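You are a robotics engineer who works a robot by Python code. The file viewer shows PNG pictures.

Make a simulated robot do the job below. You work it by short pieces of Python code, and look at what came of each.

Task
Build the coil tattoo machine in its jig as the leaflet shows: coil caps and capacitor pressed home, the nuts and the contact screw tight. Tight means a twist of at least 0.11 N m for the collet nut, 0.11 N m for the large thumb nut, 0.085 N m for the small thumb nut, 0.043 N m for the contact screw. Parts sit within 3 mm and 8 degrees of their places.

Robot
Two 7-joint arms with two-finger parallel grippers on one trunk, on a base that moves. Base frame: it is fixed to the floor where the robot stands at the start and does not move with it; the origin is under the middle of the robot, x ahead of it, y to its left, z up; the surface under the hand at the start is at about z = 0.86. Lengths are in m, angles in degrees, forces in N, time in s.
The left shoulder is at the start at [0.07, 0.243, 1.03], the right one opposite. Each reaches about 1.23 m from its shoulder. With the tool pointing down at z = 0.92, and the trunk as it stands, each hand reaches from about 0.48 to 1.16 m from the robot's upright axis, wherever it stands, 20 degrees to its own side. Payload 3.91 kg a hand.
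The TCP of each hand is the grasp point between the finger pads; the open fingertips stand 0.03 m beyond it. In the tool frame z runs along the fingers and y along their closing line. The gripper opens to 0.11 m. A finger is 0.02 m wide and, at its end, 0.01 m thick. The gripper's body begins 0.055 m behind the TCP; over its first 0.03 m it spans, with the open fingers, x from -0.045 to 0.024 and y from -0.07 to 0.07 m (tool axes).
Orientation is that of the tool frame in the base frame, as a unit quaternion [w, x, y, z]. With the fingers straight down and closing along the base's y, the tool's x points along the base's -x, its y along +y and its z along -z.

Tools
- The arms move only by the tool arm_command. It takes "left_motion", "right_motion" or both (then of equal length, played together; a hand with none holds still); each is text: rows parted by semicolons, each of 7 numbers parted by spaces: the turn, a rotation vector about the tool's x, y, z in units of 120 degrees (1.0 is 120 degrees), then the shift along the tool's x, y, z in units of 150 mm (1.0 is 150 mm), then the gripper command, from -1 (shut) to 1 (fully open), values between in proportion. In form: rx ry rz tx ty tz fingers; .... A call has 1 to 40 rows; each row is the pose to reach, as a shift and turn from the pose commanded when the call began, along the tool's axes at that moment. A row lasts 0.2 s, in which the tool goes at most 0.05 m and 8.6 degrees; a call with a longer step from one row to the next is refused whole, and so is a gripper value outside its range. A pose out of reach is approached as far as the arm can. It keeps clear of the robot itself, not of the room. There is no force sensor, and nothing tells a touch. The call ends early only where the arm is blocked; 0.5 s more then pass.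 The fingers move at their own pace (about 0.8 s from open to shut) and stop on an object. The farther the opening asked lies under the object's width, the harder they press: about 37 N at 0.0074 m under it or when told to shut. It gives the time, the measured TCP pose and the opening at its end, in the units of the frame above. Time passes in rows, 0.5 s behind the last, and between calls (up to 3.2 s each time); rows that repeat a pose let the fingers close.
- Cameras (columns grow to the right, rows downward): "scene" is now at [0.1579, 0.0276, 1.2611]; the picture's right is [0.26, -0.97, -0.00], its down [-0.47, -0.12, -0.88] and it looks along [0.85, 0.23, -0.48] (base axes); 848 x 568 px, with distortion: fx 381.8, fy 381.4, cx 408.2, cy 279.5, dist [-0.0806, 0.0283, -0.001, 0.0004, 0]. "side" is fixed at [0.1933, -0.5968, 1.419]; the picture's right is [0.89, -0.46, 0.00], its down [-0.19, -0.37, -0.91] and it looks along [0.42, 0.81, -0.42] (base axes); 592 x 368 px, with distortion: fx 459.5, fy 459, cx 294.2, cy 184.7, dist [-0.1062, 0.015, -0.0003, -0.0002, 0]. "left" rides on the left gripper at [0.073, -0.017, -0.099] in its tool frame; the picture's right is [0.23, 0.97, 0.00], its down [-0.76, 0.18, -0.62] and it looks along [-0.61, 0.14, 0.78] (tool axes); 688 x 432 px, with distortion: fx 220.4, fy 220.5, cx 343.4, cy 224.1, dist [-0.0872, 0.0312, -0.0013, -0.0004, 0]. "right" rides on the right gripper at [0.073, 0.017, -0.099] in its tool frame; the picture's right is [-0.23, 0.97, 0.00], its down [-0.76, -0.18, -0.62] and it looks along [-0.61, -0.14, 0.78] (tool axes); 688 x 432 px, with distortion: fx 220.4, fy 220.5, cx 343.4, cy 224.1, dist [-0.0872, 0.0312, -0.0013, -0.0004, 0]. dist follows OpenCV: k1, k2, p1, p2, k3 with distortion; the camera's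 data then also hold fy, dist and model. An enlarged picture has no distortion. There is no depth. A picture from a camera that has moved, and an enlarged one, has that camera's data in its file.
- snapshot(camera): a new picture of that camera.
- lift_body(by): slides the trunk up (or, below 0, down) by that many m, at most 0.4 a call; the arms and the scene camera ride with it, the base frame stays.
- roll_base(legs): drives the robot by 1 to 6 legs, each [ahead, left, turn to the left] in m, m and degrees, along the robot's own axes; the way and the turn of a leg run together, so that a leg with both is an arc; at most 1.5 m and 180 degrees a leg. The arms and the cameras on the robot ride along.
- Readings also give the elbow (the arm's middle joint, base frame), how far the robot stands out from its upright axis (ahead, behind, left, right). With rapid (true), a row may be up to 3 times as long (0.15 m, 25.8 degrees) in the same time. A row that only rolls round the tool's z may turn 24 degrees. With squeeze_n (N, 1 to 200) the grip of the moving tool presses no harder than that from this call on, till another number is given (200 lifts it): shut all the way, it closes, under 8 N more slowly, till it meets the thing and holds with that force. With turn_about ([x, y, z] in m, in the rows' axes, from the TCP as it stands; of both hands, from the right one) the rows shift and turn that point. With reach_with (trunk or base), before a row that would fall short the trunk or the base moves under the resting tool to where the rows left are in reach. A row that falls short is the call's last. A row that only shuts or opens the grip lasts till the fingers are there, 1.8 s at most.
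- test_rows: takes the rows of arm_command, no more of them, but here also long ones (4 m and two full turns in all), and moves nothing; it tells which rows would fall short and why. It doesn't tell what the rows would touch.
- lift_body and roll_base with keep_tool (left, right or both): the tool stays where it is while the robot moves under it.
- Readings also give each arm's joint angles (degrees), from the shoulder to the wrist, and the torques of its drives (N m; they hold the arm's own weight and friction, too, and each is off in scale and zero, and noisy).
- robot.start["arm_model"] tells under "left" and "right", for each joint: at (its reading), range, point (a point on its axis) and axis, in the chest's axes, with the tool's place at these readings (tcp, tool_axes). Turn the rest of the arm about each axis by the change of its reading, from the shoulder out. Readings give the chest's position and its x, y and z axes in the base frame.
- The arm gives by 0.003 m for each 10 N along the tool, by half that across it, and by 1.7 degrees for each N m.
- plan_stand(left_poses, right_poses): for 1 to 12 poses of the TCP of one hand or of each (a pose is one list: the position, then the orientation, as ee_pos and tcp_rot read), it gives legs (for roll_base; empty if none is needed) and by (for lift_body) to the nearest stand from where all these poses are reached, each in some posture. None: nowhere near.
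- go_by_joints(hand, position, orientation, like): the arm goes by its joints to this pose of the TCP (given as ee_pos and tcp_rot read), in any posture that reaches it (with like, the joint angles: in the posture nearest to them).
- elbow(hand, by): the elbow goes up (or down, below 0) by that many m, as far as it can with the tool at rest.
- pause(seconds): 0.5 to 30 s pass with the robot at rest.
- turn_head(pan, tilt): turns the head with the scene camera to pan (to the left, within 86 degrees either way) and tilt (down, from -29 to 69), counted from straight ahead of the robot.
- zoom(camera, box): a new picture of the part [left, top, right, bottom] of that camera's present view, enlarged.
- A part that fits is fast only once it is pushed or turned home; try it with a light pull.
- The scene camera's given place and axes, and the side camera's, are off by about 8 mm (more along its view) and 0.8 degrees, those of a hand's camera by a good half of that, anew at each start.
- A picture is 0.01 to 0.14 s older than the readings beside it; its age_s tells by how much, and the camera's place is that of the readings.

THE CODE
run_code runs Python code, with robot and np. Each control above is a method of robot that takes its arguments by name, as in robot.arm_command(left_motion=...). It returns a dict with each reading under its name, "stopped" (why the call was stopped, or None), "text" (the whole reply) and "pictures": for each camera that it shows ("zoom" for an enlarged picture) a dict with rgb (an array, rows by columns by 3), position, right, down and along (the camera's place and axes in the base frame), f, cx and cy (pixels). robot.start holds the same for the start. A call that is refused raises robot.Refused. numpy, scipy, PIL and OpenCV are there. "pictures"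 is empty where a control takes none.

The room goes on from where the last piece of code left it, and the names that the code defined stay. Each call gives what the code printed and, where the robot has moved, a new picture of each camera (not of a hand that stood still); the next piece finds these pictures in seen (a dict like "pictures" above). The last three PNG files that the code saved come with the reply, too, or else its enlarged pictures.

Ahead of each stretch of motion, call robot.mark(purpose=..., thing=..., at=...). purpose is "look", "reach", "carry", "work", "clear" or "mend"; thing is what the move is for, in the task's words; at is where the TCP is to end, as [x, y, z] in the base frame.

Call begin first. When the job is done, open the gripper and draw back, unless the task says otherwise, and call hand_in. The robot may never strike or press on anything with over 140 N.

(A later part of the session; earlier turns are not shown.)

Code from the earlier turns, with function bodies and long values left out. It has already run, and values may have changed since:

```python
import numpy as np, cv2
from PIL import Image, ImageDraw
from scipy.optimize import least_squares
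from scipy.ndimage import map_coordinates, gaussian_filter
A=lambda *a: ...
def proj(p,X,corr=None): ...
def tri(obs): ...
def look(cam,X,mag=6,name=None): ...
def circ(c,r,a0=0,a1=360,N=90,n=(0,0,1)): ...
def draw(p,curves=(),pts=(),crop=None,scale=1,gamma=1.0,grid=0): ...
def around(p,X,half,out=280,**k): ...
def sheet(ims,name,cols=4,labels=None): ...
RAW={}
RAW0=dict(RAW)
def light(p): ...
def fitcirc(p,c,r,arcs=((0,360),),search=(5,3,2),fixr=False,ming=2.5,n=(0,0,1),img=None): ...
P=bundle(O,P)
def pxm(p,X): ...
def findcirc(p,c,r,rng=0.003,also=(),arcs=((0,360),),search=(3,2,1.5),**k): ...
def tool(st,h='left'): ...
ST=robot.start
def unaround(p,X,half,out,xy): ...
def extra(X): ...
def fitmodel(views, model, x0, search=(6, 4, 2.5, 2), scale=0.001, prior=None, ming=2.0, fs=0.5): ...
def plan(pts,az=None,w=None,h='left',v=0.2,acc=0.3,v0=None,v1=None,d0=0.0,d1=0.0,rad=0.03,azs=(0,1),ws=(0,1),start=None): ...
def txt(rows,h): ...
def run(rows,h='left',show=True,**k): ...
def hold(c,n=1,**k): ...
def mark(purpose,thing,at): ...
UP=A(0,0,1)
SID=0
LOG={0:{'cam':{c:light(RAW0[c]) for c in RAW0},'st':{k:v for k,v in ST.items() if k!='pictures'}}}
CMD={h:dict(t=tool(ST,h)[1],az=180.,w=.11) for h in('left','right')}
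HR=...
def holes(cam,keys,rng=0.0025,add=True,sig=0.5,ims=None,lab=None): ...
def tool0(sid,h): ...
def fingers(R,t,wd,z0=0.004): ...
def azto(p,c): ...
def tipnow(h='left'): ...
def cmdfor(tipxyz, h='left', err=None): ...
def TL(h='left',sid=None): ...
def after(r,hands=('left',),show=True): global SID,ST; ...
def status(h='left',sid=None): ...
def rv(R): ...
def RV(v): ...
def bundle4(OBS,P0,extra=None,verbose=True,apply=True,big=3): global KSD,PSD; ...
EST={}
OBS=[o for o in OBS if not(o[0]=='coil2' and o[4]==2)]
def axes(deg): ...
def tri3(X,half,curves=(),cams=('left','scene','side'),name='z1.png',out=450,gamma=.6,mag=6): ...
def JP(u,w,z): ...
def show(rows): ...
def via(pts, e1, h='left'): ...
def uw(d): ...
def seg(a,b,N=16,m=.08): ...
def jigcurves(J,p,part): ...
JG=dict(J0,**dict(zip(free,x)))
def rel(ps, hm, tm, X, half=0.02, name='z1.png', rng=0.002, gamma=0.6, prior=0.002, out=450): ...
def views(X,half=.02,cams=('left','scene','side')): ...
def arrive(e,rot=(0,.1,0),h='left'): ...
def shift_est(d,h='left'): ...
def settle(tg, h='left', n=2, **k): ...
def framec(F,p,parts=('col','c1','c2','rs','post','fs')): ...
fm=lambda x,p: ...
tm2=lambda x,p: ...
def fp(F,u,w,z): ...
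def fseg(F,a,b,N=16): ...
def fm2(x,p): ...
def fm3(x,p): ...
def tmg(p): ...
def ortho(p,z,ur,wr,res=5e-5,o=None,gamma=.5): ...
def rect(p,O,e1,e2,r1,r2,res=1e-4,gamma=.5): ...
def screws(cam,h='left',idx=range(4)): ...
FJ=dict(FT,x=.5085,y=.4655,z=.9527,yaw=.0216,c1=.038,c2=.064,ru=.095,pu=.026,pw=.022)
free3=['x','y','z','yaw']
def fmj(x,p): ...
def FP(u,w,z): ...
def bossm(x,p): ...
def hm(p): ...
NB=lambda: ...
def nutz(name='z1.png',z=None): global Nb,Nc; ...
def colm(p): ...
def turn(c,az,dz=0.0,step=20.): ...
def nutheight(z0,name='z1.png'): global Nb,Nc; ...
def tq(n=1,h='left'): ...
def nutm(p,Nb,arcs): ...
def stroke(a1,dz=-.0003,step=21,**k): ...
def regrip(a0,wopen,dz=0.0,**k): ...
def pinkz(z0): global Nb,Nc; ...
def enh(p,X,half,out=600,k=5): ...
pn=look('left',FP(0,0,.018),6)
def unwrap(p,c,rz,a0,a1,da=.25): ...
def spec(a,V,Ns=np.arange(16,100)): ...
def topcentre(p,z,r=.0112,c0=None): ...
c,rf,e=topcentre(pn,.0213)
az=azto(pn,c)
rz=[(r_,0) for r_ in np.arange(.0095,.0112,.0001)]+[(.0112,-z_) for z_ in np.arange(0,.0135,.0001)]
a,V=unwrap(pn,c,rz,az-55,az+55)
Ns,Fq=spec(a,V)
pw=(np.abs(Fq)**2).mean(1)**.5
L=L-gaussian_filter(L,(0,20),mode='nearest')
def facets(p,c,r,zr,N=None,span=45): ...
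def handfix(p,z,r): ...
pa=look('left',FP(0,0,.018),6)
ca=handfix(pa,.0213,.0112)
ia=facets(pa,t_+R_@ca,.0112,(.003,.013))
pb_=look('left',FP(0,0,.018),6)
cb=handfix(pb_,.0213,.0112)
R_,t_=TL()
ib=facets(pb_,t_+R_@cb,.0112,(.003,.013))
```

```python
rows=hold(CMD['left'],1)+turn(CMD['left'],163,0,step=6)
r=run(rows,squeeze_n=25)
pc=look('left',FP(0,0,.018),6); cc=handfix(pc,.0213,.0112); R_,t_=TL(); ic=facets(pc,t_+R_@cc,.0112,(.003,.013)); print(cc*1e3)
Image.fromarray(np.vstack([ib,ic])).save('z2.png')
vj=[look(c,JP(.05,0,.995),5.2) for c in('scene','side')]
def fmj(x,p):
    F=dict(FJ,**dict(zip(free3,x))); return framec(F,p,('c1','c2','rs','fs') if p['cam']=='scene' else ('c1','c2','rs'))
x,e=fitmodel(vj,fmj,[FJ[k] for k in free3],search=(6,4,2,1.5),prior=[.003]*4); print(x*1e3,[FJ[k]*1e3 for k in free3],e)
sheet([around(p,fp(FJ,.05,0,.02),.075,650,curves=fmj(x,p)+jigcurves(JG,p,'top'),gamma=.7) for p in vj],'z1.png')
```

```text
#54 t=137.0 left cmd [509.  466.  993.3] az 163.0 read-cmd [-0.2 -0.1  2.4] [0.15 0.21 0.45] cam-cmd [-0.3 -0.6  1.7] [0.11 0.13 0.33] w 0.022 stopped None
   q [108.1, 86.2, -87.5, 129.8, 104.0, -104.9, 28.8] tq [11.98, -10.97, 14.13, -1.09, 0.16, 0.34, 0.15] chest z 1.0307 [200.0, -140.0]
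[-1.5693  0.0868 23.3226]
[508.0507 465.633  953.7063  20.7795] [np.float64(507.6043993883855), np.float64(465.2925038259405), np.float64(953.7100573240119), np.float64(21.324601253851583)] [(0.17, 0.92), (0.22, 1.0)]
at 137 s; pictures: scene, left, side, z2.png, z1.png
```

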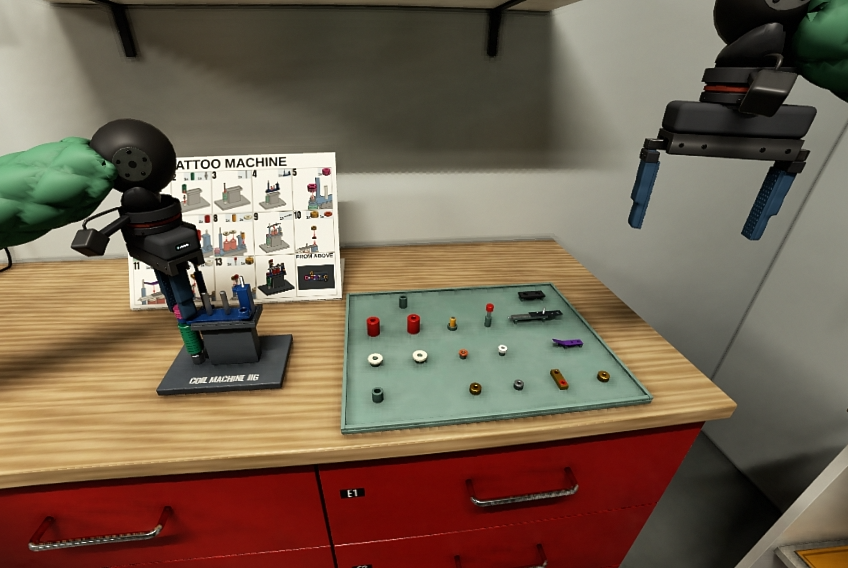

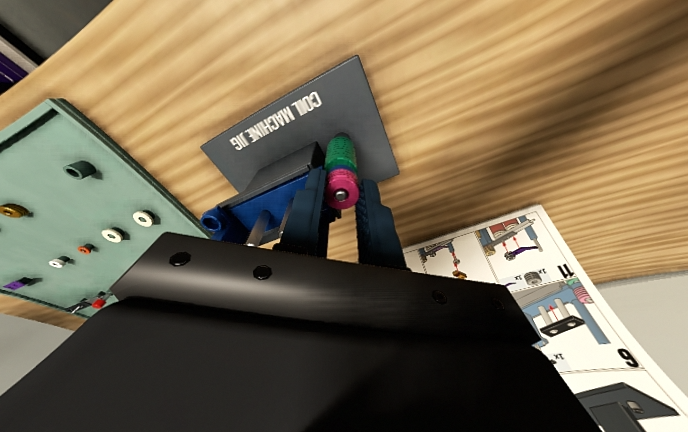

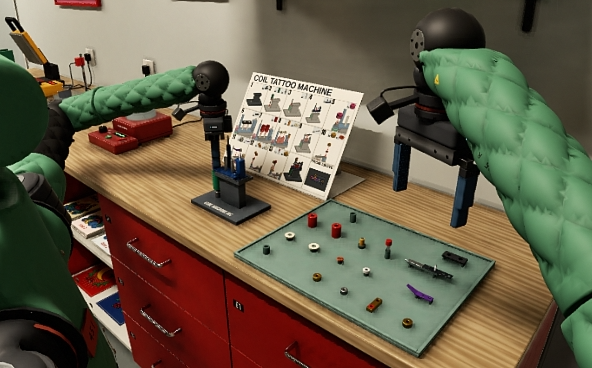

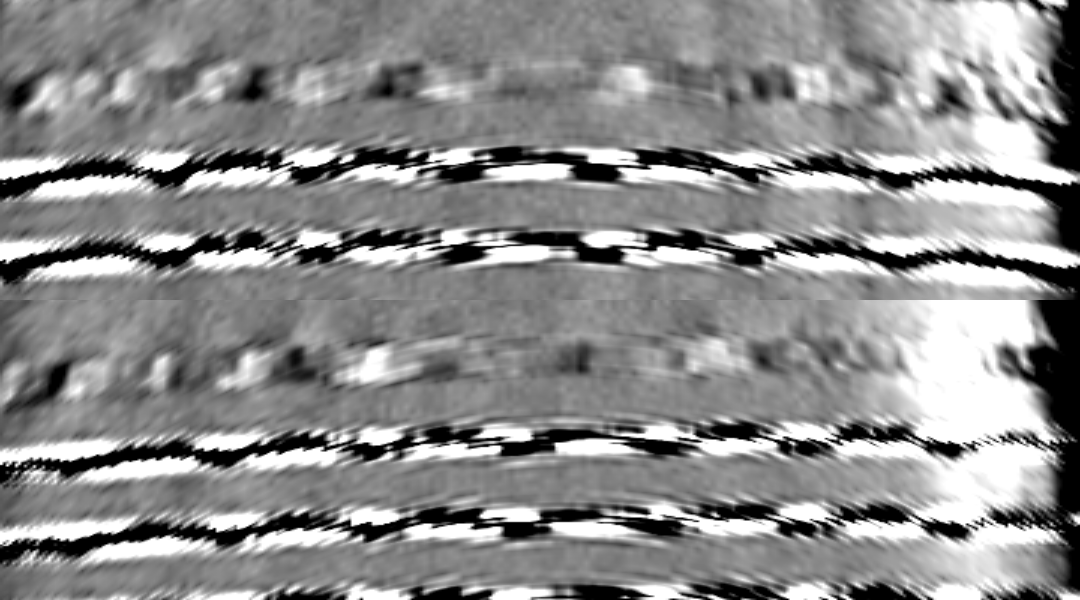

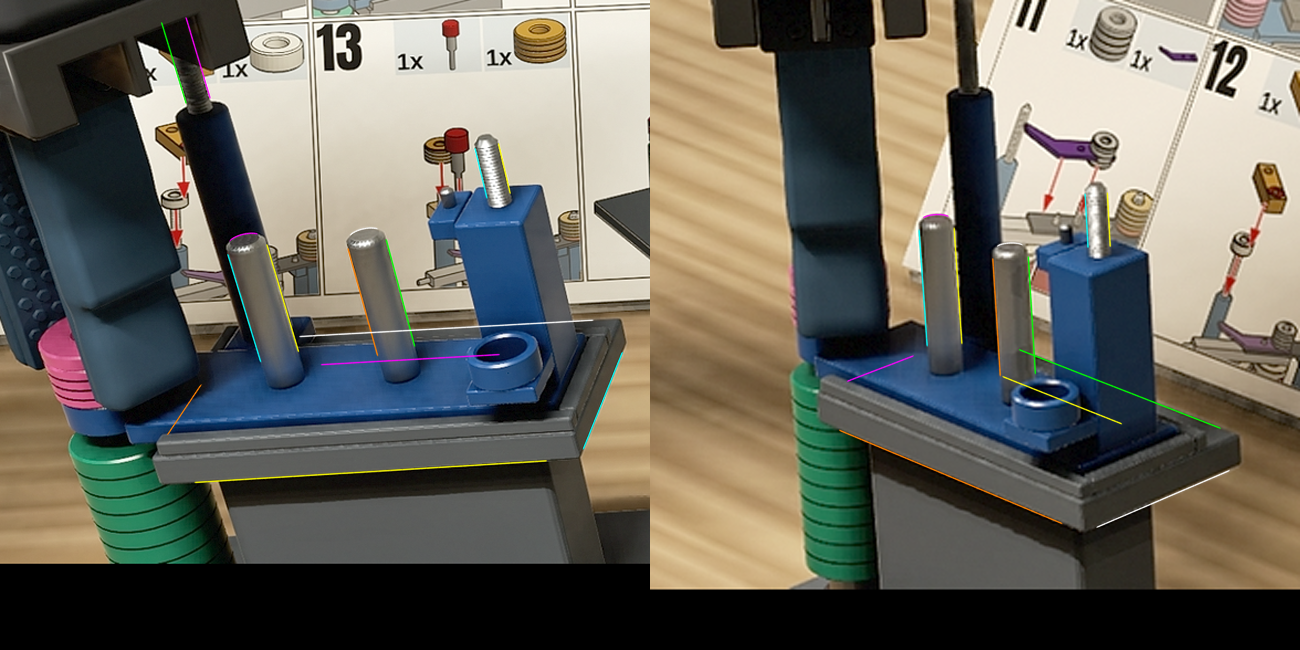

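```python
FJ.update(zip(free3,x))
UT=axes(21.6); O_T=A(P['brass1'][0],P['brass1'][1],0)
def TP(u,w,z): return O_T+UT@A(u,w,0)+UP*z
cl={'yoke':((531,294),(455,257)),'armstud':((544,311),(434,267)),'spring':((571,341),(422,295)),'carm':((559,378),(374,305))}
R0_=EST[0,'right']; print('right hand est',EST[SID,'right'][1],R0_[1])
VF={}
for k,(a,b) in cl.items():
    X,e=tri([(RAW0['scene'],a),(RAW0['side'],b)]); P[k]=X; print(k,X,e,((X-O_T)@UT*1e3).round(1))
    VF[k]={c:look(c,X) for c in('scene','side','right')}
sheet([around(VF[k][c],P[k],.05 if k=='armstud' else .035,400,gamma=.6) for c in('scene','side','right') for k in cl],'z1.png',4)
```

```text
right hand est [ 0.6162 -0.1748  1.1505] [ 0.6164 -0.1749  1.15  ]
yoke [ 0.8537 -0.039   0.8778] [0.53, 0.53] [179.9 236.3 877.8]
armstud [ 0.7749 -0.0589  0.8909] [0.64, 0.64] [169.5 155.7 890.9]
spring [ 0.7094 -0.1026  0.8786] [0.85, 0.85] [185.9  78.8 878.6]
carm [ 0.6191 -0.0783  0.8726] [1.05, 1.05] [130.1   3.8 872.6]
at 137 s; pictures: z1.png
```

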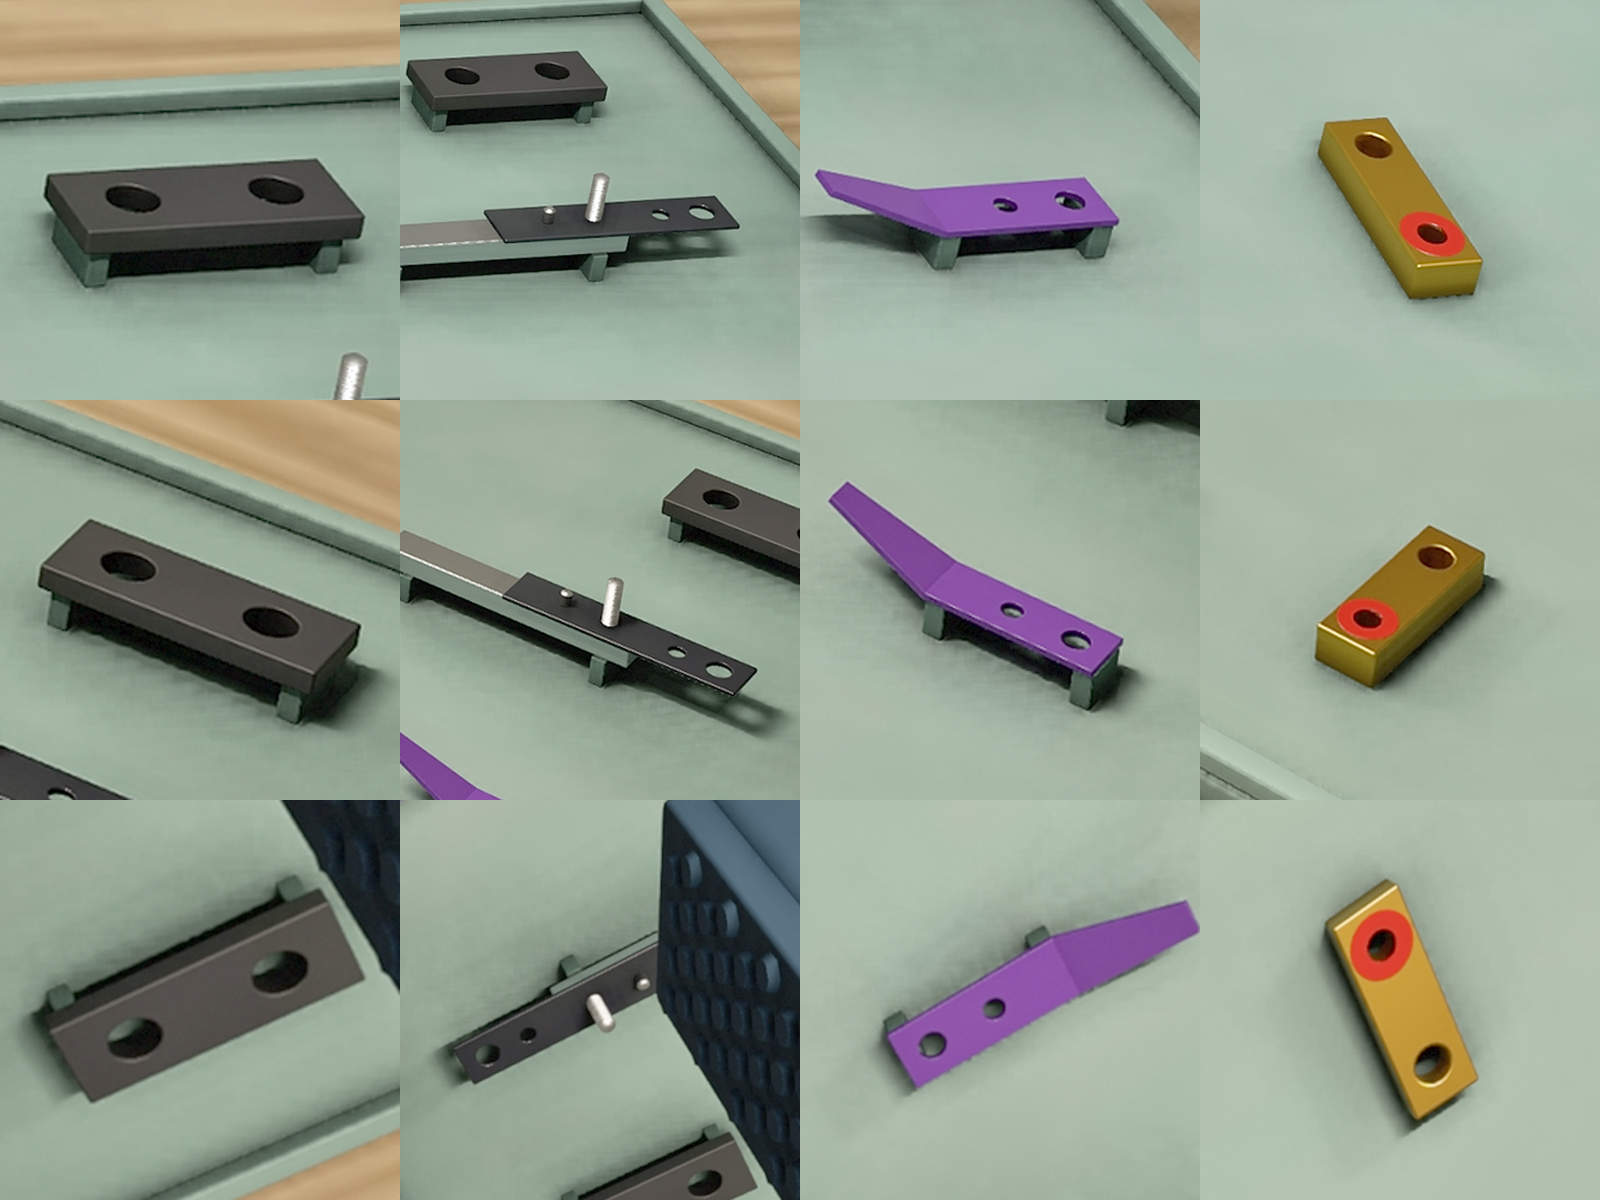

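```python
CK={'yoke':{'y1':((133,198),(127,166),(280,171)),'y2':((276,190),(271,222),(135,239)),'NL':((84,235),(40,166),(322,92)),'NR':((364,215),(311,272),(50,227)),'FR':((319,158),(359,224),(91,301)),'NLb':((84,252),(38,187),None)},
'armstud':{'a1':((301,212),(319,270),(88,254)),'a2':((260,214),(277,252),(128,235)),'studT':((201,176),(215,180),(209,226)),'studB':((194,217),(210,222),None),'pinT':((149,208),(167,192),(244,183)),'NR':((338,226),(335,294),(53,245)),'FR':((314,196),(357,270),(74,284)),'NL':((104,240),(103,196),None),'barNRb':((226,251),(231,266),None)},
'spring':{'p1':((270,201),(276,240),(133,244)),'p2':((205,205),(212,210),(194,208)),'NR':((319,220),(291,272),(86,234)),'FR':((285,178),(323,239),(116,288)),'bendN':((147,234),(124,195),(251,138)),'tipN':((25,184),(29,99),(387,101)),'tipF':((19,170),(47,82),(399,130))},
'carm':{'k1':((174,145),(237,157),(232,261)),'k2':((232,233),(168,218),(182,144)),'NL':((217,264),(117,226),(191,83)),'NR':((281,260),(174,252),(133,128)),'NLb':((211,297),(116,258),None),'FR':((185,118),(284,154),(218,319))}}
QF={}
for k,dct in CK.items():
    half=.05 if k=='armstud' else .035
    for n,cs in dct.items():
        X,e=tri([(VF[k][c],unaround(VF[k][c],P[k],half,400,xy)) for c,xy in zip(('scene','side','right'),cs) if xy]); QF[k,n]=X
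        print(k,n,((X-O_T)@UT*1e3).round(1),e)
for k,n,r_ in [('yoke','y1',4.7),('yoke','y2',4.7),('armstud','a1',3.1),('armstud','a2',2.1),('spring','p1',2.6),('spring','p2',2.1),('carm','k1',3.0),('carm','k2',2.4)]:
    o=[];rs=[]
    for cam,p in VF[k].items():
        c,rf,e,E=fitcirc(p,QF[k,n],r_/1e3,search=(4,3,2,1.5)); o.append((p,proj(p,c))); rs.append((round(rf*1e3,2),round(e,2)))
    X,e=tri(o); P[n]=X; HR[n]=(float(np.median([a for a,b in rs])),None); print(n,((X-O_T)@UT*1e3).round(2),e,rs)
    for p,uv in o[:2]: OBS.append((n,light(p),uv,.7,SID,None))
```

```text
yoke y1 [166.6 235.2 880. ] [0.33, 0.3, 0.54]
yoke y2 [192.7 235.6 879.9] [0.38, 0.28, 0.57]
yoke NL [154.7 225.3 879. ] [0.31, 0.45, 0.6]
yoke NR [204.1 224.9 880.2] [0.16, 0.16, 0.27]
yoke FR [204.4 244.5 880.3] [0.31, 0.27, 0.5]
yoke NLb [155.1 225.7 875.2] [0.22, 0.22]
armstud a1 [199.7 160.6 882. ] [0.3, 0.12, 0.39]
armstud a2 [188.8 160.8 882.1] [0.38, 0.24, 0.53]
armstud studT [170.6 160.4 895.2] [0.39, 0.1, 0.48]
armstud studB [171.2 160.  882.8] [0.03, 0.03]
armstud pinT [158.7 160.4 886.1] [0.23, 0.28, 0.46]
armstud NR [206.5 153.8 881.7] [0.12, 0.46, 0.52]
armstud FR [206.6 167.4 881.8] [0.25, 0.25, 0.38]
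armstud NL [145.2 153.9 881.7] [0.05, 0.05]
armstud barNRb [179.5 156.4 874.9] [0.51, 0.51]
spring p1 [199.7  80.3 876.4] [0.38, 0.03, 0.39]
spring p2 [187.7  80.3 876.5] [0.29, 0.02, 0.3]
spring NR [205.6  74.1 876.5] [0.18, 0.04, 0.15]
spring FR [205.8  86.1 876.4] [0.26, 0.14, 0.3]
spring bendN [174.1  74.4 876. ] [0.38, 0.08, 0.39]
spring tipN [152.4  78.  884.5] [0.91, 0.67, 0.28]
spring tipF [153.   83.  884.9] [0.3, 0.12, 0.4]
carm k1 [130.   15.  875.2] [0.15, 0.3, 0.4]
carm k2 [129.9  -6.7 875.2] [0.25, 0.15, 0.36]
carm NL [124.3 -13.7 874.9] [0.4, 0.19, 0.29]
carm NR [135.5 -13.4 875. ] [0.18, 0.12, 0.09]
carm NLb [124.5 -13.7 867.7] [0.03, 0.03]
carm FR [135.5  22.3 874.4] [0.3, 0.12, 0.38]
y1 [166.64 235.42 879.86] [0.34, 0.25, 0.52] [(np.float64(4.65), 0.17), (np.float64(4.65), 0.18), (np.float64(4.67), 0.16)]
y2 [192.63 235.42 879.85] [0.34, 0.25, 0.5] [(np.float64(4.64), 0.15), (np.float64(4.65), 0.19), (np.float64(4.65), 0.2)]
a1 [199.75 160.61 881.69] [0.36, 0.2, 0.47] [(np.float64(2.53), 0.41), (np.float64(2.6), 0.37), (np.float64(3.1), 0.16)]
a2 [188.71 160.67 881.67] [0.41, 0.22, 0.54] [(np.float64(1.47), 0.34), (np.float64(1.55), 0.29), (np.float64(2.07), 0.19)]
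p1 [199.72  80.29 876.5 ] [0.28, 0.09, 0.3] [(np.float64(2.5), 0.08), (np.float64(2.51), 0.09), (np.float64(2.49), 0.06)]
p2 [187.71  80.27 876.52] [0.27, 0.09, 0.31] [(np.float64(1.97), 0.11), (np.float64(2.0), 0.11), (np.float64(1.96), 0.07)]
k1 [129.8   15.22 874.86] [0.24, 0.09, 0.3] [(np.float64(3.1), 0.19), (np.float64(3.06), 0.14), (np.float64(3.2), 0.13)]
k2 [129.86  -6.7  875.08] [0.25, 0.07, 0.29] [(np.float64(2.39), 0.09), (np.float64(2.38), 0.13), (np.float64(2.38), 0.05)]
at 137 s; pictures: none, as the robot has not moved
```

```python
mark('clear','collet nut',CMD['left']['t']+UP*.09)
r=run(hold(CMD['left'],1,w=0.030),show=False,squeeze_n=15); arrive(A(-.001,-.0003,.002),(0,0,0))
Y=(P['y1']+P['y2'])/2; dy=P['y2']-P['y1']; yawY=np.degrees(np.arctan2(dy[0],-dy[1])); print(yawY)
a=tipnow(); b=A(Y[0],Y[1],.890); ET=A(-.0006,-.0002,.0018)
pts=[A(a[0],a[1],1.075),A(b[0],b[1],.99),b]
rows=plan(via(pts,ET),az=yawY+90,w=.036,v0=.08,d0=.04,rad=[.012,.04],azs=(.2,.85),ws=(.25,.8)); show(rows)
print(robot.test_rows(left_motion=txt(rows,'left'))['text'])
mark('reach','yoke',A(Y[0],Y[1],.906))
r=run(rows); arrive(ET,(.1,.1,0))
for k in HR:
    uv=proj(RAW['left'],P[k]); print(k,uv.round(0),end='; ')
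```

```text
21.60886955219201
25 [1,2,969] [1,2,984] [1,2,1000] [1,2,1019] [1,2,1049] [22,7,1070] [60,15,1065] [98,24,1059] [136,32,1054] [174,41,1048] [212,49,1043] [249,58,1038] [287,66,1032] [325,75,1027] [363,83,1021] [401,92,1016] [439,100,1011] [476,109,1005] [514,117,1000] [552,126,992] [585,133,975] [597,136,940] [597,136,911] [597,136,894] [597,136,888]
every row is in reach
#56 t=144.0 left cmd [853.4 -38.9 918.2] az 111.6 read-cmd [-1.   0.5  2.3] [-0.06  0.32  0.15] cam-cmd [-0.9  0.3  1.3] [-0.07  0.18  0.  ] w 0.0356 stopped None
   q [97.9, 20.1, -91.9, 83.5, 97.0, -91.3, -4.8] tq [47.68, 0.14, 18.25, -0.19, -0.01, -0.12, 0.17] chest z 1.0279 [160.0, -180.0]
pink [447315. 672525.]; brass1 [-7520837. -8389459.]; brass2 [-44. 125.]; grey [-11122.  -8889.]; cap1 [ 6713. 22838.]; cap2 [1711281. 4226220.]; washer [-222296. -375670.]; spacer [-1161. -1448.]; coil1 [  648. 11568.]; coil2 [ 132778. 1283269.]; grip [-594. 4487.]; collet [  5900. -26212.]; socket [341. 811.]; capac [-18512. -84692.]; y1 [346. 164.]; y2 [338. 196.]; a1 [234. 186.]; a2 [233. 172.]; p1 [124. 161.]; p2 [117. 144.]; k1 [-347. -152.]; k2 [-688. -302.];
at 144 s; pictures: scene, left, side
```

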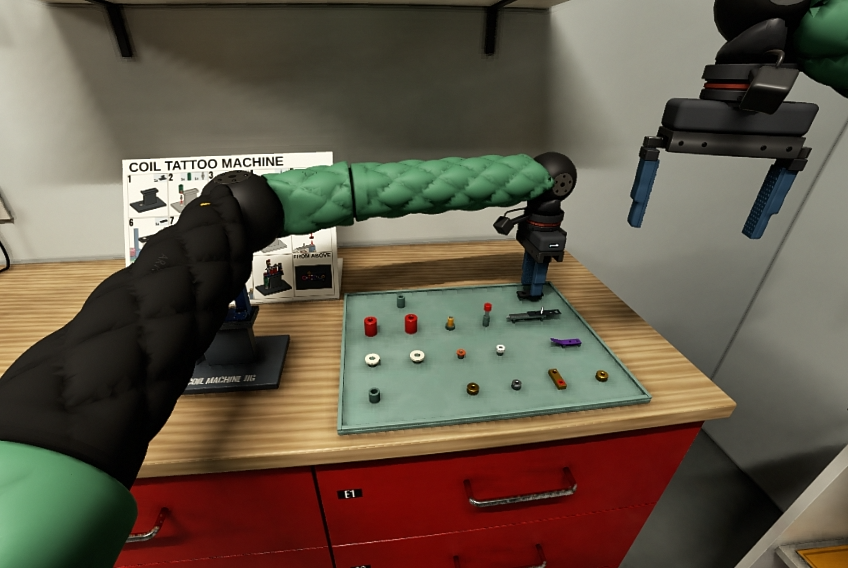

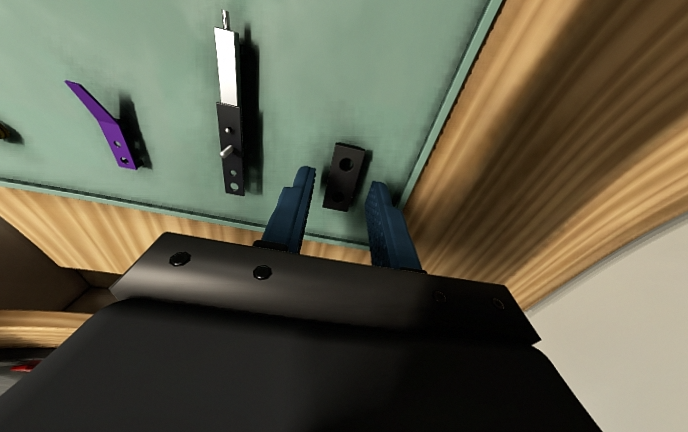

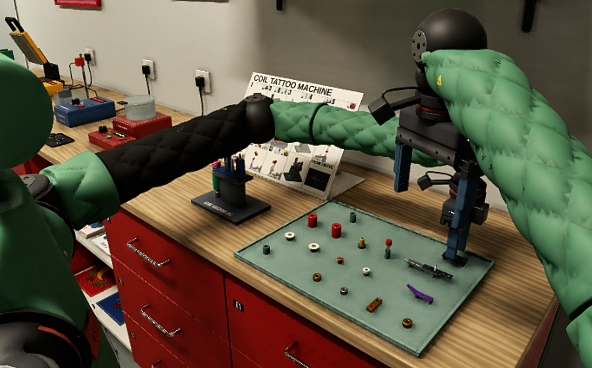

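```python
def clearance(sid):
    st=LOG[sid]['st']; E=A(st['left_elbow']); Wp=A(st['left_ee_pos'])+UP*.19; Sh=A(st['chest position'])+A(.061,.241,0); top=FP(.026,.022,.1)
    def dseg(a,b,p): t=np.clip((p-a)@(b-a)/((b-a)@(b-a)),0,1); return np.linalg.norm(a+t*(b-a)-p)
    return E,min(dseg(Sh,E,q) for q in(top,FP(.095,0,.07))),min(dseg(E,Wp,q) for q in(top,FP(.095,0,.07)))
for s in (7,12,17,18,28,SID): print(s,clearance(s))
HR['a1']=(3.1,None); HR['a2']=(2.07,None)
ims=[];lab=[]
holes('left',['y1','y2','a1','a2','p1','p2'],rng=.002,ims=ims,lab=lab); sheet(ims,'z1.png',6,lab)
pArm=look('left',TP(.15,.16,.882),2.2); pSpr=look('left',TP(.18,.08,.878),4)
sheet([draw(pArm,gamma=.7),draw(pSpr,gamma=.7)],'z2.png')
```

```text
7 (array([0.4229, 0.6526, 1.078 ]), np.float64(0.22046668814716347), np.float64(0.06256409704754666))
12 (array([0.4681, 0.6099, 1.0886]), np.float64(0.16768059609281646), np.float64(0.06925788693319405))
17 (array([0.5377, 0.5085, 1.0918]), np.float64(0.06200356536953503), np.float64(0.052837540614401685))
18 (array([0.5398, 0.5091, 1.0734]), np.float64(0.05385282278975119), np.float64(0.039735603414574515))
28 (array([0.4647, 0.6054, 1.1318]), np.float64(0.17754094275859708), np.float64(0.08678551602661864))
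56 (array([0.5896, 0.393 , 1.101 ]), np.float64(0.06983784295497904), np.float64(0.08981028141022118))
left y1 [ 0.69 -0.39  0.  ] 4.87 0.2 
left y2 [ 0.77 -0.63  0.  ] 4.68 0.29 
left a1 [ 0.05 -1.    0.  ] 3.27 0.25 
left a2 [ 0.01 -1.04  0.  ] 2.27 0.22 
left p1 [0.4  0.15 0.  ] 2.55 0.13 
left p2 [0.45 0.18 0.  ] 2.07 0.18
at 144 s; pictures: z1.png, z2.png
```

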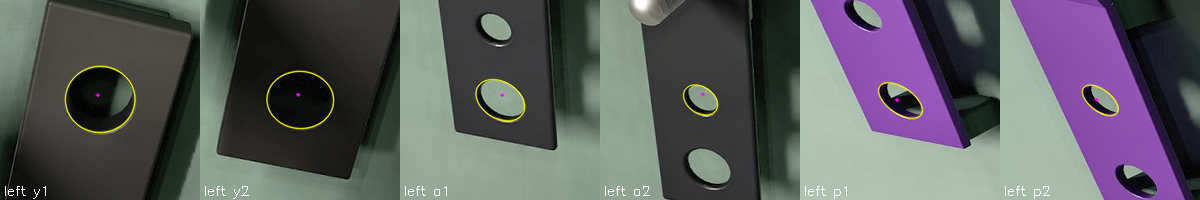

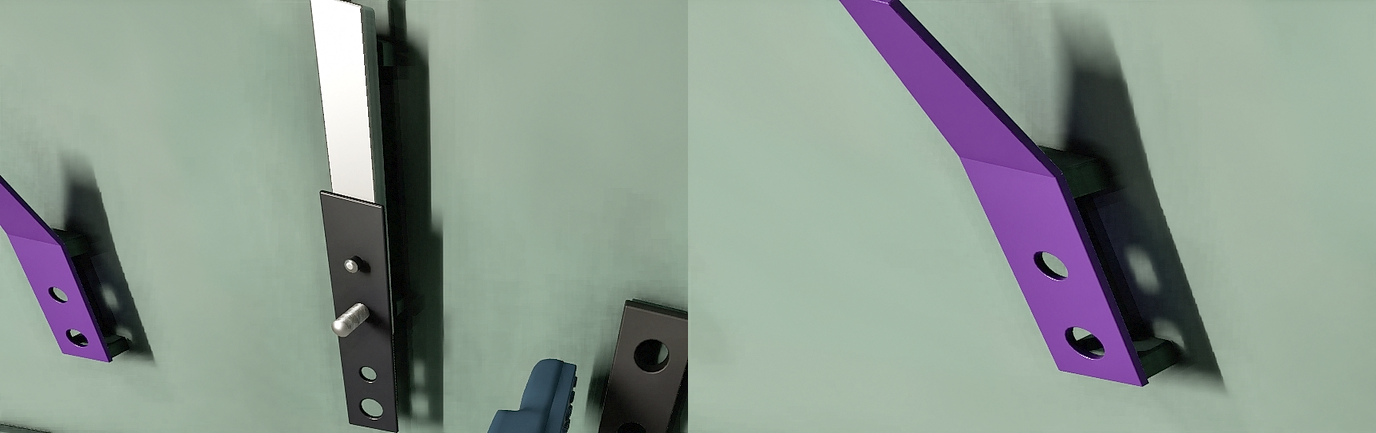

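```python
vj=[look('side',JP(.05,0,.995),5.2)]
x,e=fitmodel(vj,lambda x,p: framec(dict(FJ,x=x[0],y=x[1]),p,('c1','c2','rs','fs')),[FJ['x'],FJ['y']],search=(4,2),prior=[.0005]*2); print(x*1e3,FJ['x'],FJ['y'],e)
pw=look('side',JP(.05,0,1.05),2.5)
E=A(ST['left_elbow']); Sh=A(ST['chest position'])+A(.061,.241,0); Wp=A(ST['left_ee_pos'])+UP*.19
sheet([around(vj[0],fp(FJ,.05,0,.04),.07,600,curves=framec(FJ,vj[0]),gamma=.6),around(pw,JP(.05,0,1.05),.17,600,curves=[seg(Sh,E,30,0),seg(E,Wp,30,0)],gamma=.45)],'z1.png')
```

```text
[508.118  465.9248] 0.5080507412271136 0.4656330151308203 [(0.22, 0.71)]
at 144 s; pictures: z1.png
```

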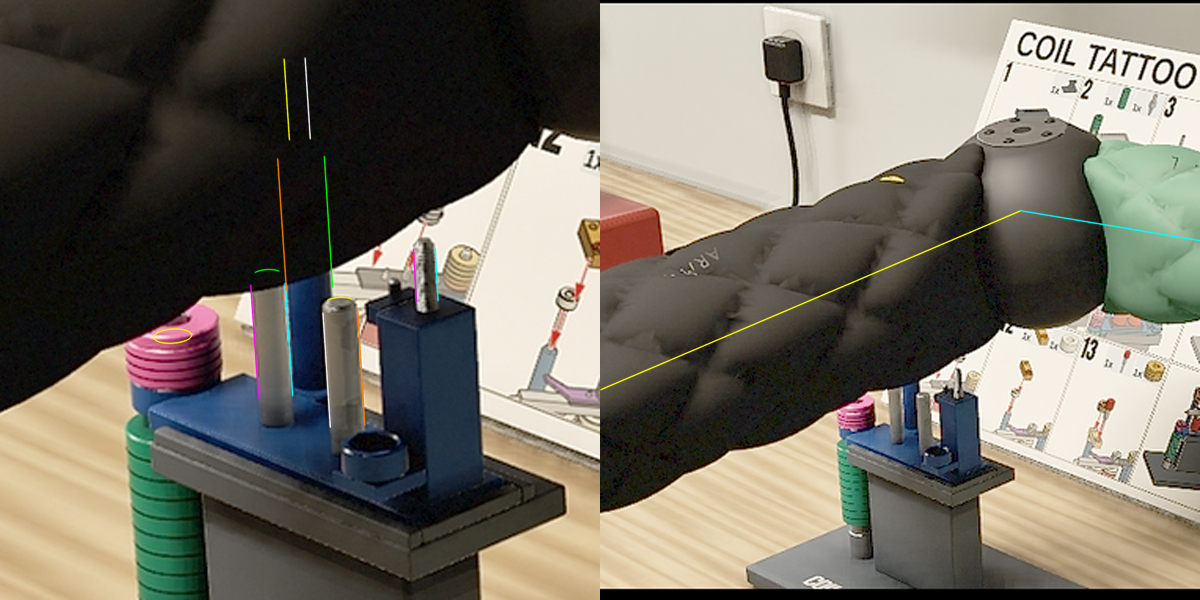

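```python
r=robot.lift_body(by=0.13,keep_tool='left'); CMD['right']=dict(CMD['right'],t=CMD['right']['t']+UP*.13); after(r,('left','right'))
print(r['text']); print(clearance(SID))
ims=[];lab=[]
holes('left',['y1','y2','a1','a2','p1','p2'],rng=.004,ims=ims,lab=lab)
holes('scene',['brass1','brass2','grey','cap1','coil1','coil2','capac','spacer','k2','p1'],ims=ims,lab=lab); sheet(ims,'z1.png',8,lab)
```

```text
#57 t=146.5 left cmd [853.4 -38.9 918.2] az 111.6 read-cmd [-0.8  0.4  0.3] [-0.06  0.32 -0.01] cam-cmd [-2.  -0.   0.3] [-0.19  0.19  0.03] w 0.0356 stopped None
   q [91.4, 20.1, -96.4, 84.3, 91.7, -83.9, -4.2] tq [48.96, 0.74, 18.41, 1.21, 0.01, -0.18, 0.2] chest z 1.1584 None
#57 t=146.5 right cmd [ 616.7 -174.5 1279.7] az 180.0 read-cmd [ 0.7 -2.1 -0.4] [0.   0.11 0.  ] cam-cmd [-1.3 -3.8  1.1] [-0.06 -0.02 -0.  ] w 0.1099 stopped None
   q [100.9, 44.9, -65.3, 114.9, -68.2, 115.2, -103.5] tq [37.25, -2.27, 17.98, -7.87, 0.25, 0.17, 0.29] chest z 1.1584 None
time_s: 146.5
left_ee_pos: [0.8526, -0.0385, 0.9185]
left_tcp_rot: [-0.002, 0.562, 0.827, -0.002]
left_grip_width: 0.0356
left_joint angles: [91.4, 20.1, -96.4, 84.3, 91.7, -83.9, -4.2]
left_joint torques: [48.96, 0.74, 18.41, 1.21, 0.01, -0.18, 0.2]
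left_elbow: [0.5901, 0.3945, 1.1669]
right_ee_pos: [0.6174, -0.1766, 1.2793]
right_tcp_rot: [-0.001, 0.0, 1.0, 0.0]
right_grip_width: 0.1099
right_joint angles: [100.9, 44.9, -65.3, 114.9, -68.2, 115.2, -103.5]
right_joint torques: [37.25, -2.27, 17.98, -7.87, 0.25, 0.17, 0.29]
right_elbow: [0.465, -0.602, 1.2523]
trunk travel left (down, up): [-0.605, 0.335]
robot x, y, heading: [-0.0005, 0.0004, 0.1]
stands out: [0.914, 0.27, 0.476, 0.694]
chest position: [0.0129, -0.0027, 1.1584]
chest axes: [[0.9999, 0.0, -0.0106], [0.0, 1.0, 0.0017], [0.0106, -0.0017, 0.9999]]
head pan, tilt: [14.9, 28.4]
(array([0.5901, 0.3945, 1.1669]), np.float64(0.1312773478723141), np.float64(0.1361171180540057))
left y1 [ 1.36 -0.79  0.  ] 4.9 0.19 
left y2 [ 1.54 -1.11  0.  ] 4.69 0.19 
left a1 [ 0.36 -1.76  0.  ] 3.28 0.22 
left a2 [ 0.29 -1.73  0.  ] 2.28 0.17 
left p1 [ 0.27 -0.73  0.  ] 2.57 0.14 
left p2 [ 0.3  -0.63  0.  ] 2.08 0.16 
scene brass1 [-0.05  0.11  0.  ] 2.9 0.08 
scene brass2 [-0.17 -0.01  0.  ] 2.94 0.2 
scene grey [-0.11 -0.03  0.  ] 2.44 0.17 
scene cap1 [-0.11  0.06  0.  ] 4.39 0.05 
scene coil1 [-0.13  0.08  0.  ] 4.59 0.12 
scene coil2 [-0.08  0.02  0.  ] 4.57 0.09 
scene capac [-0.    0.07  0.  ] 3.75 0.15 
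scene spacer [-0.23  0.1   0.  ] 2.97 0.08 
scene k2 [-0.1  -0.13  0.  ] 2.39 0.1 
scene p1 [-0.34 -0.02  0.  ] 2.49 0.07
at 146 s; pictures: scene, right, side, z1.png
```

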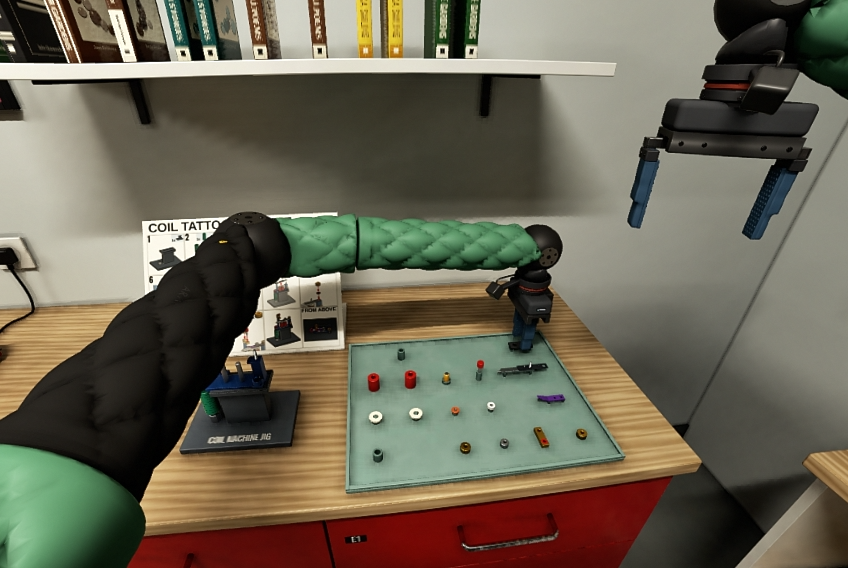

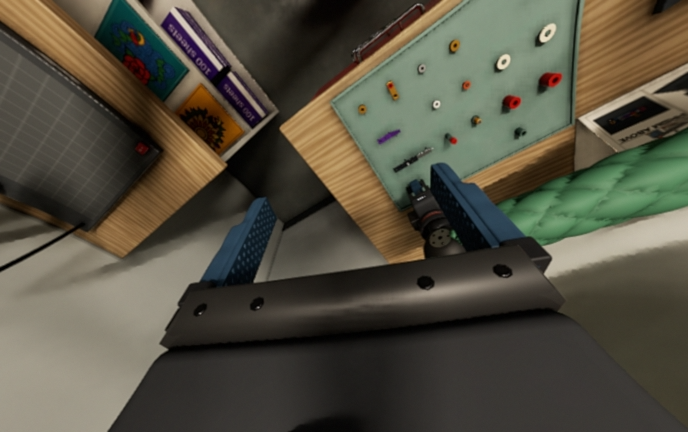

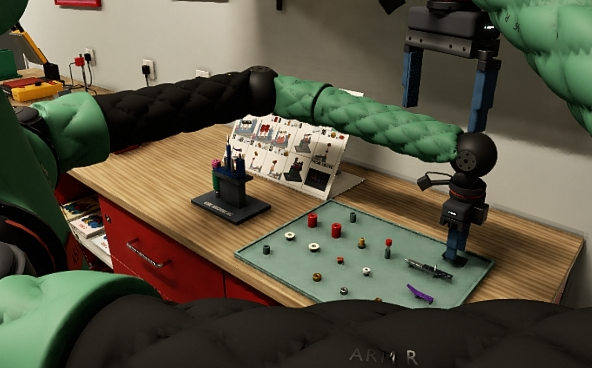

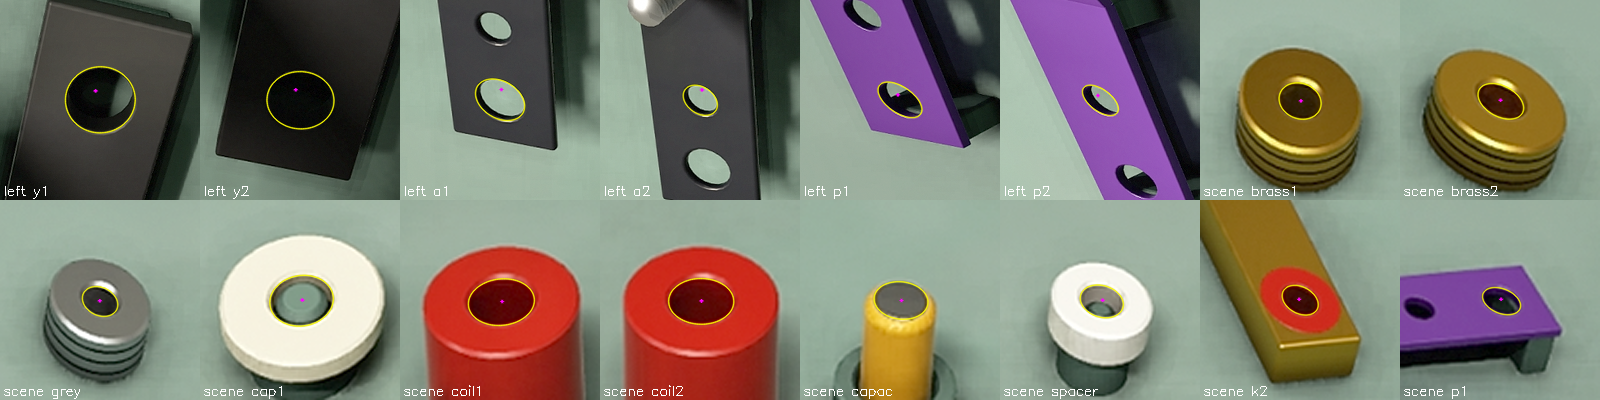

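```python
OBS=[o for o in OBS if not(o[0] in('a1','a2') and o[1]['cam']!='left')]
for n in('a1','a2'):
    for cam in ('right',):
        p=VF['armstud'][cam]; c,rf,e,E=fitcirc(p,P[n],HR[n][0]/1e3,search=(3,2)); OBS.append((n,light(p),proj(p,c),.7,p['sid'],None))
for n,k in [('y1','yoke'),('y2','yoke'),('p1','spring'),('p2','spring'),('k1','carm'),('k2','carm')]:
    p=VF[k]['right']; c,rf,e,E=fitcirc(p,P[n],HR[n][0]/1e3,search=(3,2)); OBS.append((n,light(p),proj(p,c),.7,p['sid'],None))
old=dict(P); P.update(bundle4(OBS,P,extra)); status(); print('shift',(P['y1']-old['y1'])*1e3,(P['socket']-old['socket'])*1e3,(P['coil1']-old['coil1'])*1e3)
for n in('y1','y2','a1','a2','p1','p2'): print(n,((P[n]-O_T)@UT*1e3).round(2))
Y=(P['y1']+P['y2'])/2; tg=A(Y[0],Y[1],Y[2]-.0043)
rows=plan([cmdfor(A(tg[0],tg[1],.884)),cmdfor(tg)],w=.030,v=.04,acc=.15,rad=.003); rows+=hold(rows[-1],1)+hold(rows[-1],1,w=0.0)
r=run(rows,squeeze_n=15)
R_,t_=TL()
ps=tri3(Y,.032,lambda p: fingers(R_,t_,r['left_grip_width'])+[circ(P['y1'],.00465),circ(P['y2'],.00465)],gamma=.5)
```

```text
scene rot [-0.02  0.   -0.36] t [-4.  -8.5 -3. ] sd [0.04 0.04 0.03] [0.5 0.5 0.5] rms 0.38
side rot [-0.46 -0.42 -0.25] t [ 1.3 -0.1  4.7] sd [0.03 0.05 0.04] [0.8 0.6 0.8] rms 0.44
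left rot [-0.37 -0.24 -0.02] t [1.9 2.  0.1] sd [0.06 0.04 0.04] [0.1 0.2 0.2] rms 0.27
right rot [-0.21  0.62 -0.63] t [-4.2 -1.2 -3.3] sd [0.08 0.04 0.04] [0.1 0.2 0.2] rms 0.61
   #57 est left tip [851.54 -38.98 888.56] tcp err [-1.66 -0.05  0.36] deg [-0.14  0.28  0.08] tip err [-1.81 -0.12  0.36]
shift [-0.3381 -0.1207  0.2606] [ 0.0042 -0.063  -0.0404] [0.0464 0.0696 0.0627]
y1 [166.63 235.06 880.12]
y2 [192.67 235.12 880.15]
a1 [199.79 160.09 882.63]
a2 [188.76 160.14 882.73]
p1 [199.67  80.12 876.75]
p2 [187.68  80.11 876.73]
#58 t=148.3 left cmd [854.3 -39.1 905.5] az 111.6 read-cmd [-0.9 -0.2  3. ] [-0.03  0.16 -0.01] cam-cmd [-0.4 -0.9  1.9] [-0.11  0.08  0.06] w 0.0198 stopped None
   q [90.7, 20.0, -96.6, 84.0, 91.0, -83.5, -4.3] tq [46.11, -0.66, 17.7, 1.32, 0.08, -0.05, 0.17] chest z 1.1585 [160.0, -180.0]
at 148 s; pictures: scene, left, side, z1.png
```

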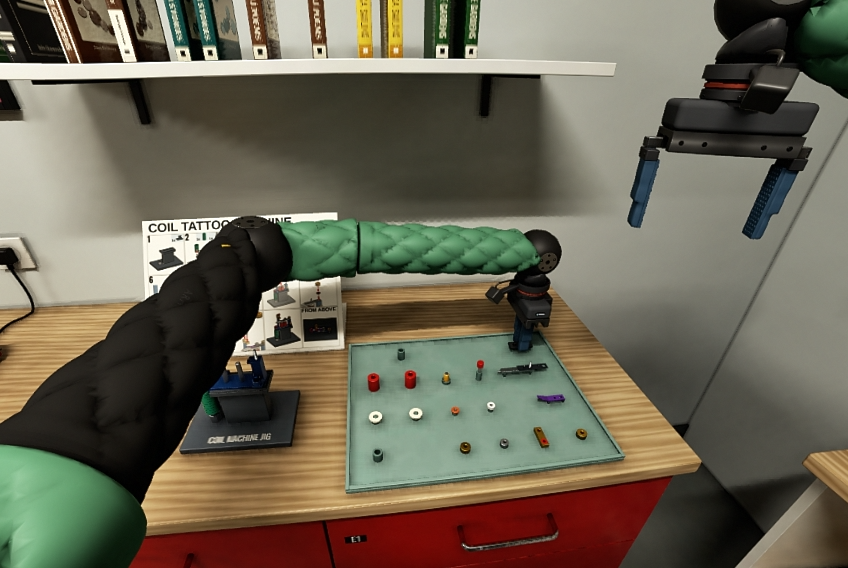

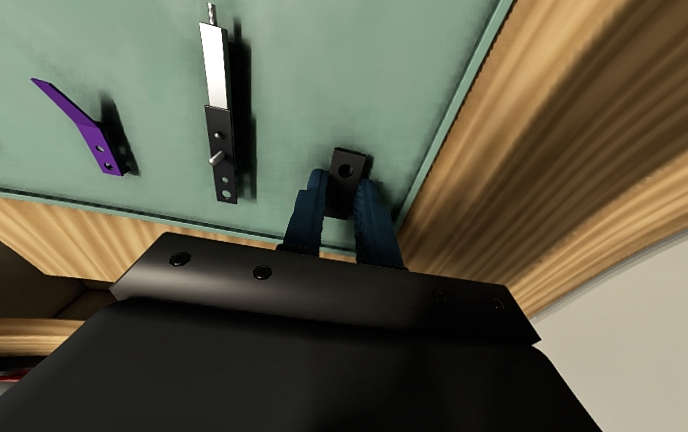

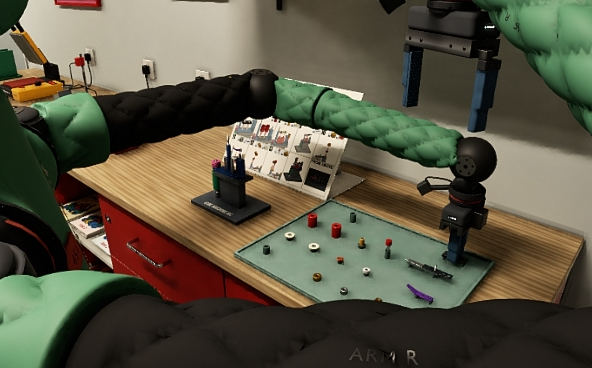

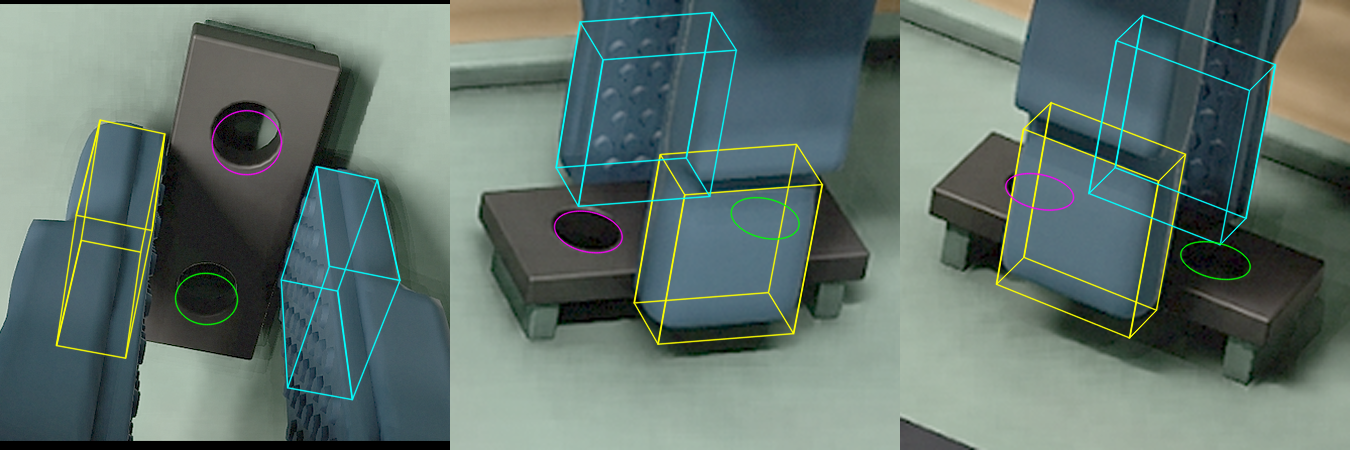

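```python
def pnp(keys,h='left',rng=.003,verbose=True,sr=.12,st=.0012):
    ob=[]
    for k in keys:
        r_,ro=HR[k]; p=look(h,P[k]); c,rf,e,E=findcirc(p,P[k],r_/1e3,rng,also=[ro/1e3] if ro else [])
        if e<0.35*max(1,pxm(p,c)/5000) and abs(rf*1e3-r_)<.3: ob.append((k,p,proj(p,c)))
        elif verbose: print('  rej',k,round(rf*1e3,2),round(e,2))
    R0,t0=EST[SID,h]; ms=[tool(ST,h),tool0(SID,h)]
    def f(x):
        EST[SID,h]=(RV(x[:3])@R0,t0+x[3:]); R,t=EST[SID,h]
        r=[(proj(p,P[k])-uv)/(pxm(p,P[k])*1e-4+.3) for k,p,uv in ob]
        return np.concatenate(r+[np.concatenate([rv(R@Rm.T)/np.radians(.17),(t-tm)/st]) for Rm,tm in ms])
    s=least_squares(f,np.zeros(6),x_scale=1e-3,loss='soft_l1',f_scale=2); f(s.x); sd=np.sqrt(np.diag(np.linalg.inv(s.jac.T@s.jac)))
    if verbose: print('  pnp',[k for k,_,_ in ob],'moved',(s.x[3:]*1e3).round(2),'sd',(sd[3:]*1e3).round(2),'res',np.abs(s.fun[:2*len(ob)]).max().round(1) if ob else None); status(h)
pnp(['a1','a2','p1','p2'])
R_,t_=TL(); p=look('left',Y,5); HY=[]
for n in('y1','y2'):
    c,rf,e,E=findcirc(p,P[n],.0047,.002); HY.append((c-t_)@R_); print(n,HY[-1]*1e3,rf,e)
EJ=A(-.001,-.0005,.0015); yawF=FJ['yaw']*1e3
hz=.03-(HY[0][2]+HY[1][2])/2   # yoke top above fingertips
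a=tipnow(); ztip=.0435+.0035+.005-hz; b=FP(.051,0,ztip)
pts=[A(a[0],a[1],.97),FP(.16,.0,.092),FP(.053,0,.090),b]
rows=plan(via(pts,EJ),az=yawF+90,v0=.05,d0=.008,v1=.06,d1=.03,rad=[.04,.04,.012]); show(rows); print('jig z0',FJ['z'])
mark('carry','yoke',FP(.051,0,.011-hz+.03))
r=run(rows); arrive(EJ,(-.05,.1,0)); print(clearance(SID))
R_,t_=TL()
ps=tri3(FP(.051,0,.045),.035,lambda p: [circ(t_+R_@h_,.00465) for h_ in HY]+framec(FJ,p,('c1','c2')),gamma=.5)
```

```text
pnp ['a1', 'a2', 'p1', 'p2'] moved [ 0.41 -0.09  2.17] sd [0.13 0.31 0.38] res 0.3
   #58 est left tip [852.93 -39.25 878.01] tcp err [-1.25 -0.13  2.53] deg [-0.08  0.16  0.04] tip err [-1.34 -0.17  2.53]
y1 [13.2666 -0.1452 27.8835] 0.004847511776337122 0.19883309761160933
y2 [-12.7619  -0.0703  27.8578] 0.004630320337892924 0.18813284792008794
22 [598,137,881] [598,137,895] [598,137,921] [586,133,955] [552,123,973] [515,111,982] [478,99,988] [440,87,995] [402,75,1002] [365,64,1008] [327,52,1015] [290,40,1021] [252,28,1028] [214,17,1034] [176,7,1040] [137,1,1043] [97,0,1043] [67,1,1042] [53,1,1032] [53,1,1020] [52,1,1008] [52,1,1002]
jig z0 0.9537063383624672
#59 t=153.9 left cmd [ 527.1  418.5 1032.1] az 110.8 read-cmd [-1.5  0.1  2.9] [ 0.19 -0.13 -0.  ] cam-cmd [-1.7 -0.8  0.7] [-0.04 -0.08 -0.05] w 0.0198 stopped None
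   q [98.3, 83.1, -89.7, 133.1, 96.1, -95.4, -18.9] tq [15.38, -4.41, 15.46, 0.08, -0.06, -0.2, 0.17] chest z 1.1611 [150.0, -190.0]
(array([0.1715, 0.7748, 1.1772]), np.float64(0.43690958555328774), np.float64(0.17196351648799674))
at 154 s; pictures: scene, left, side, z1.png
```

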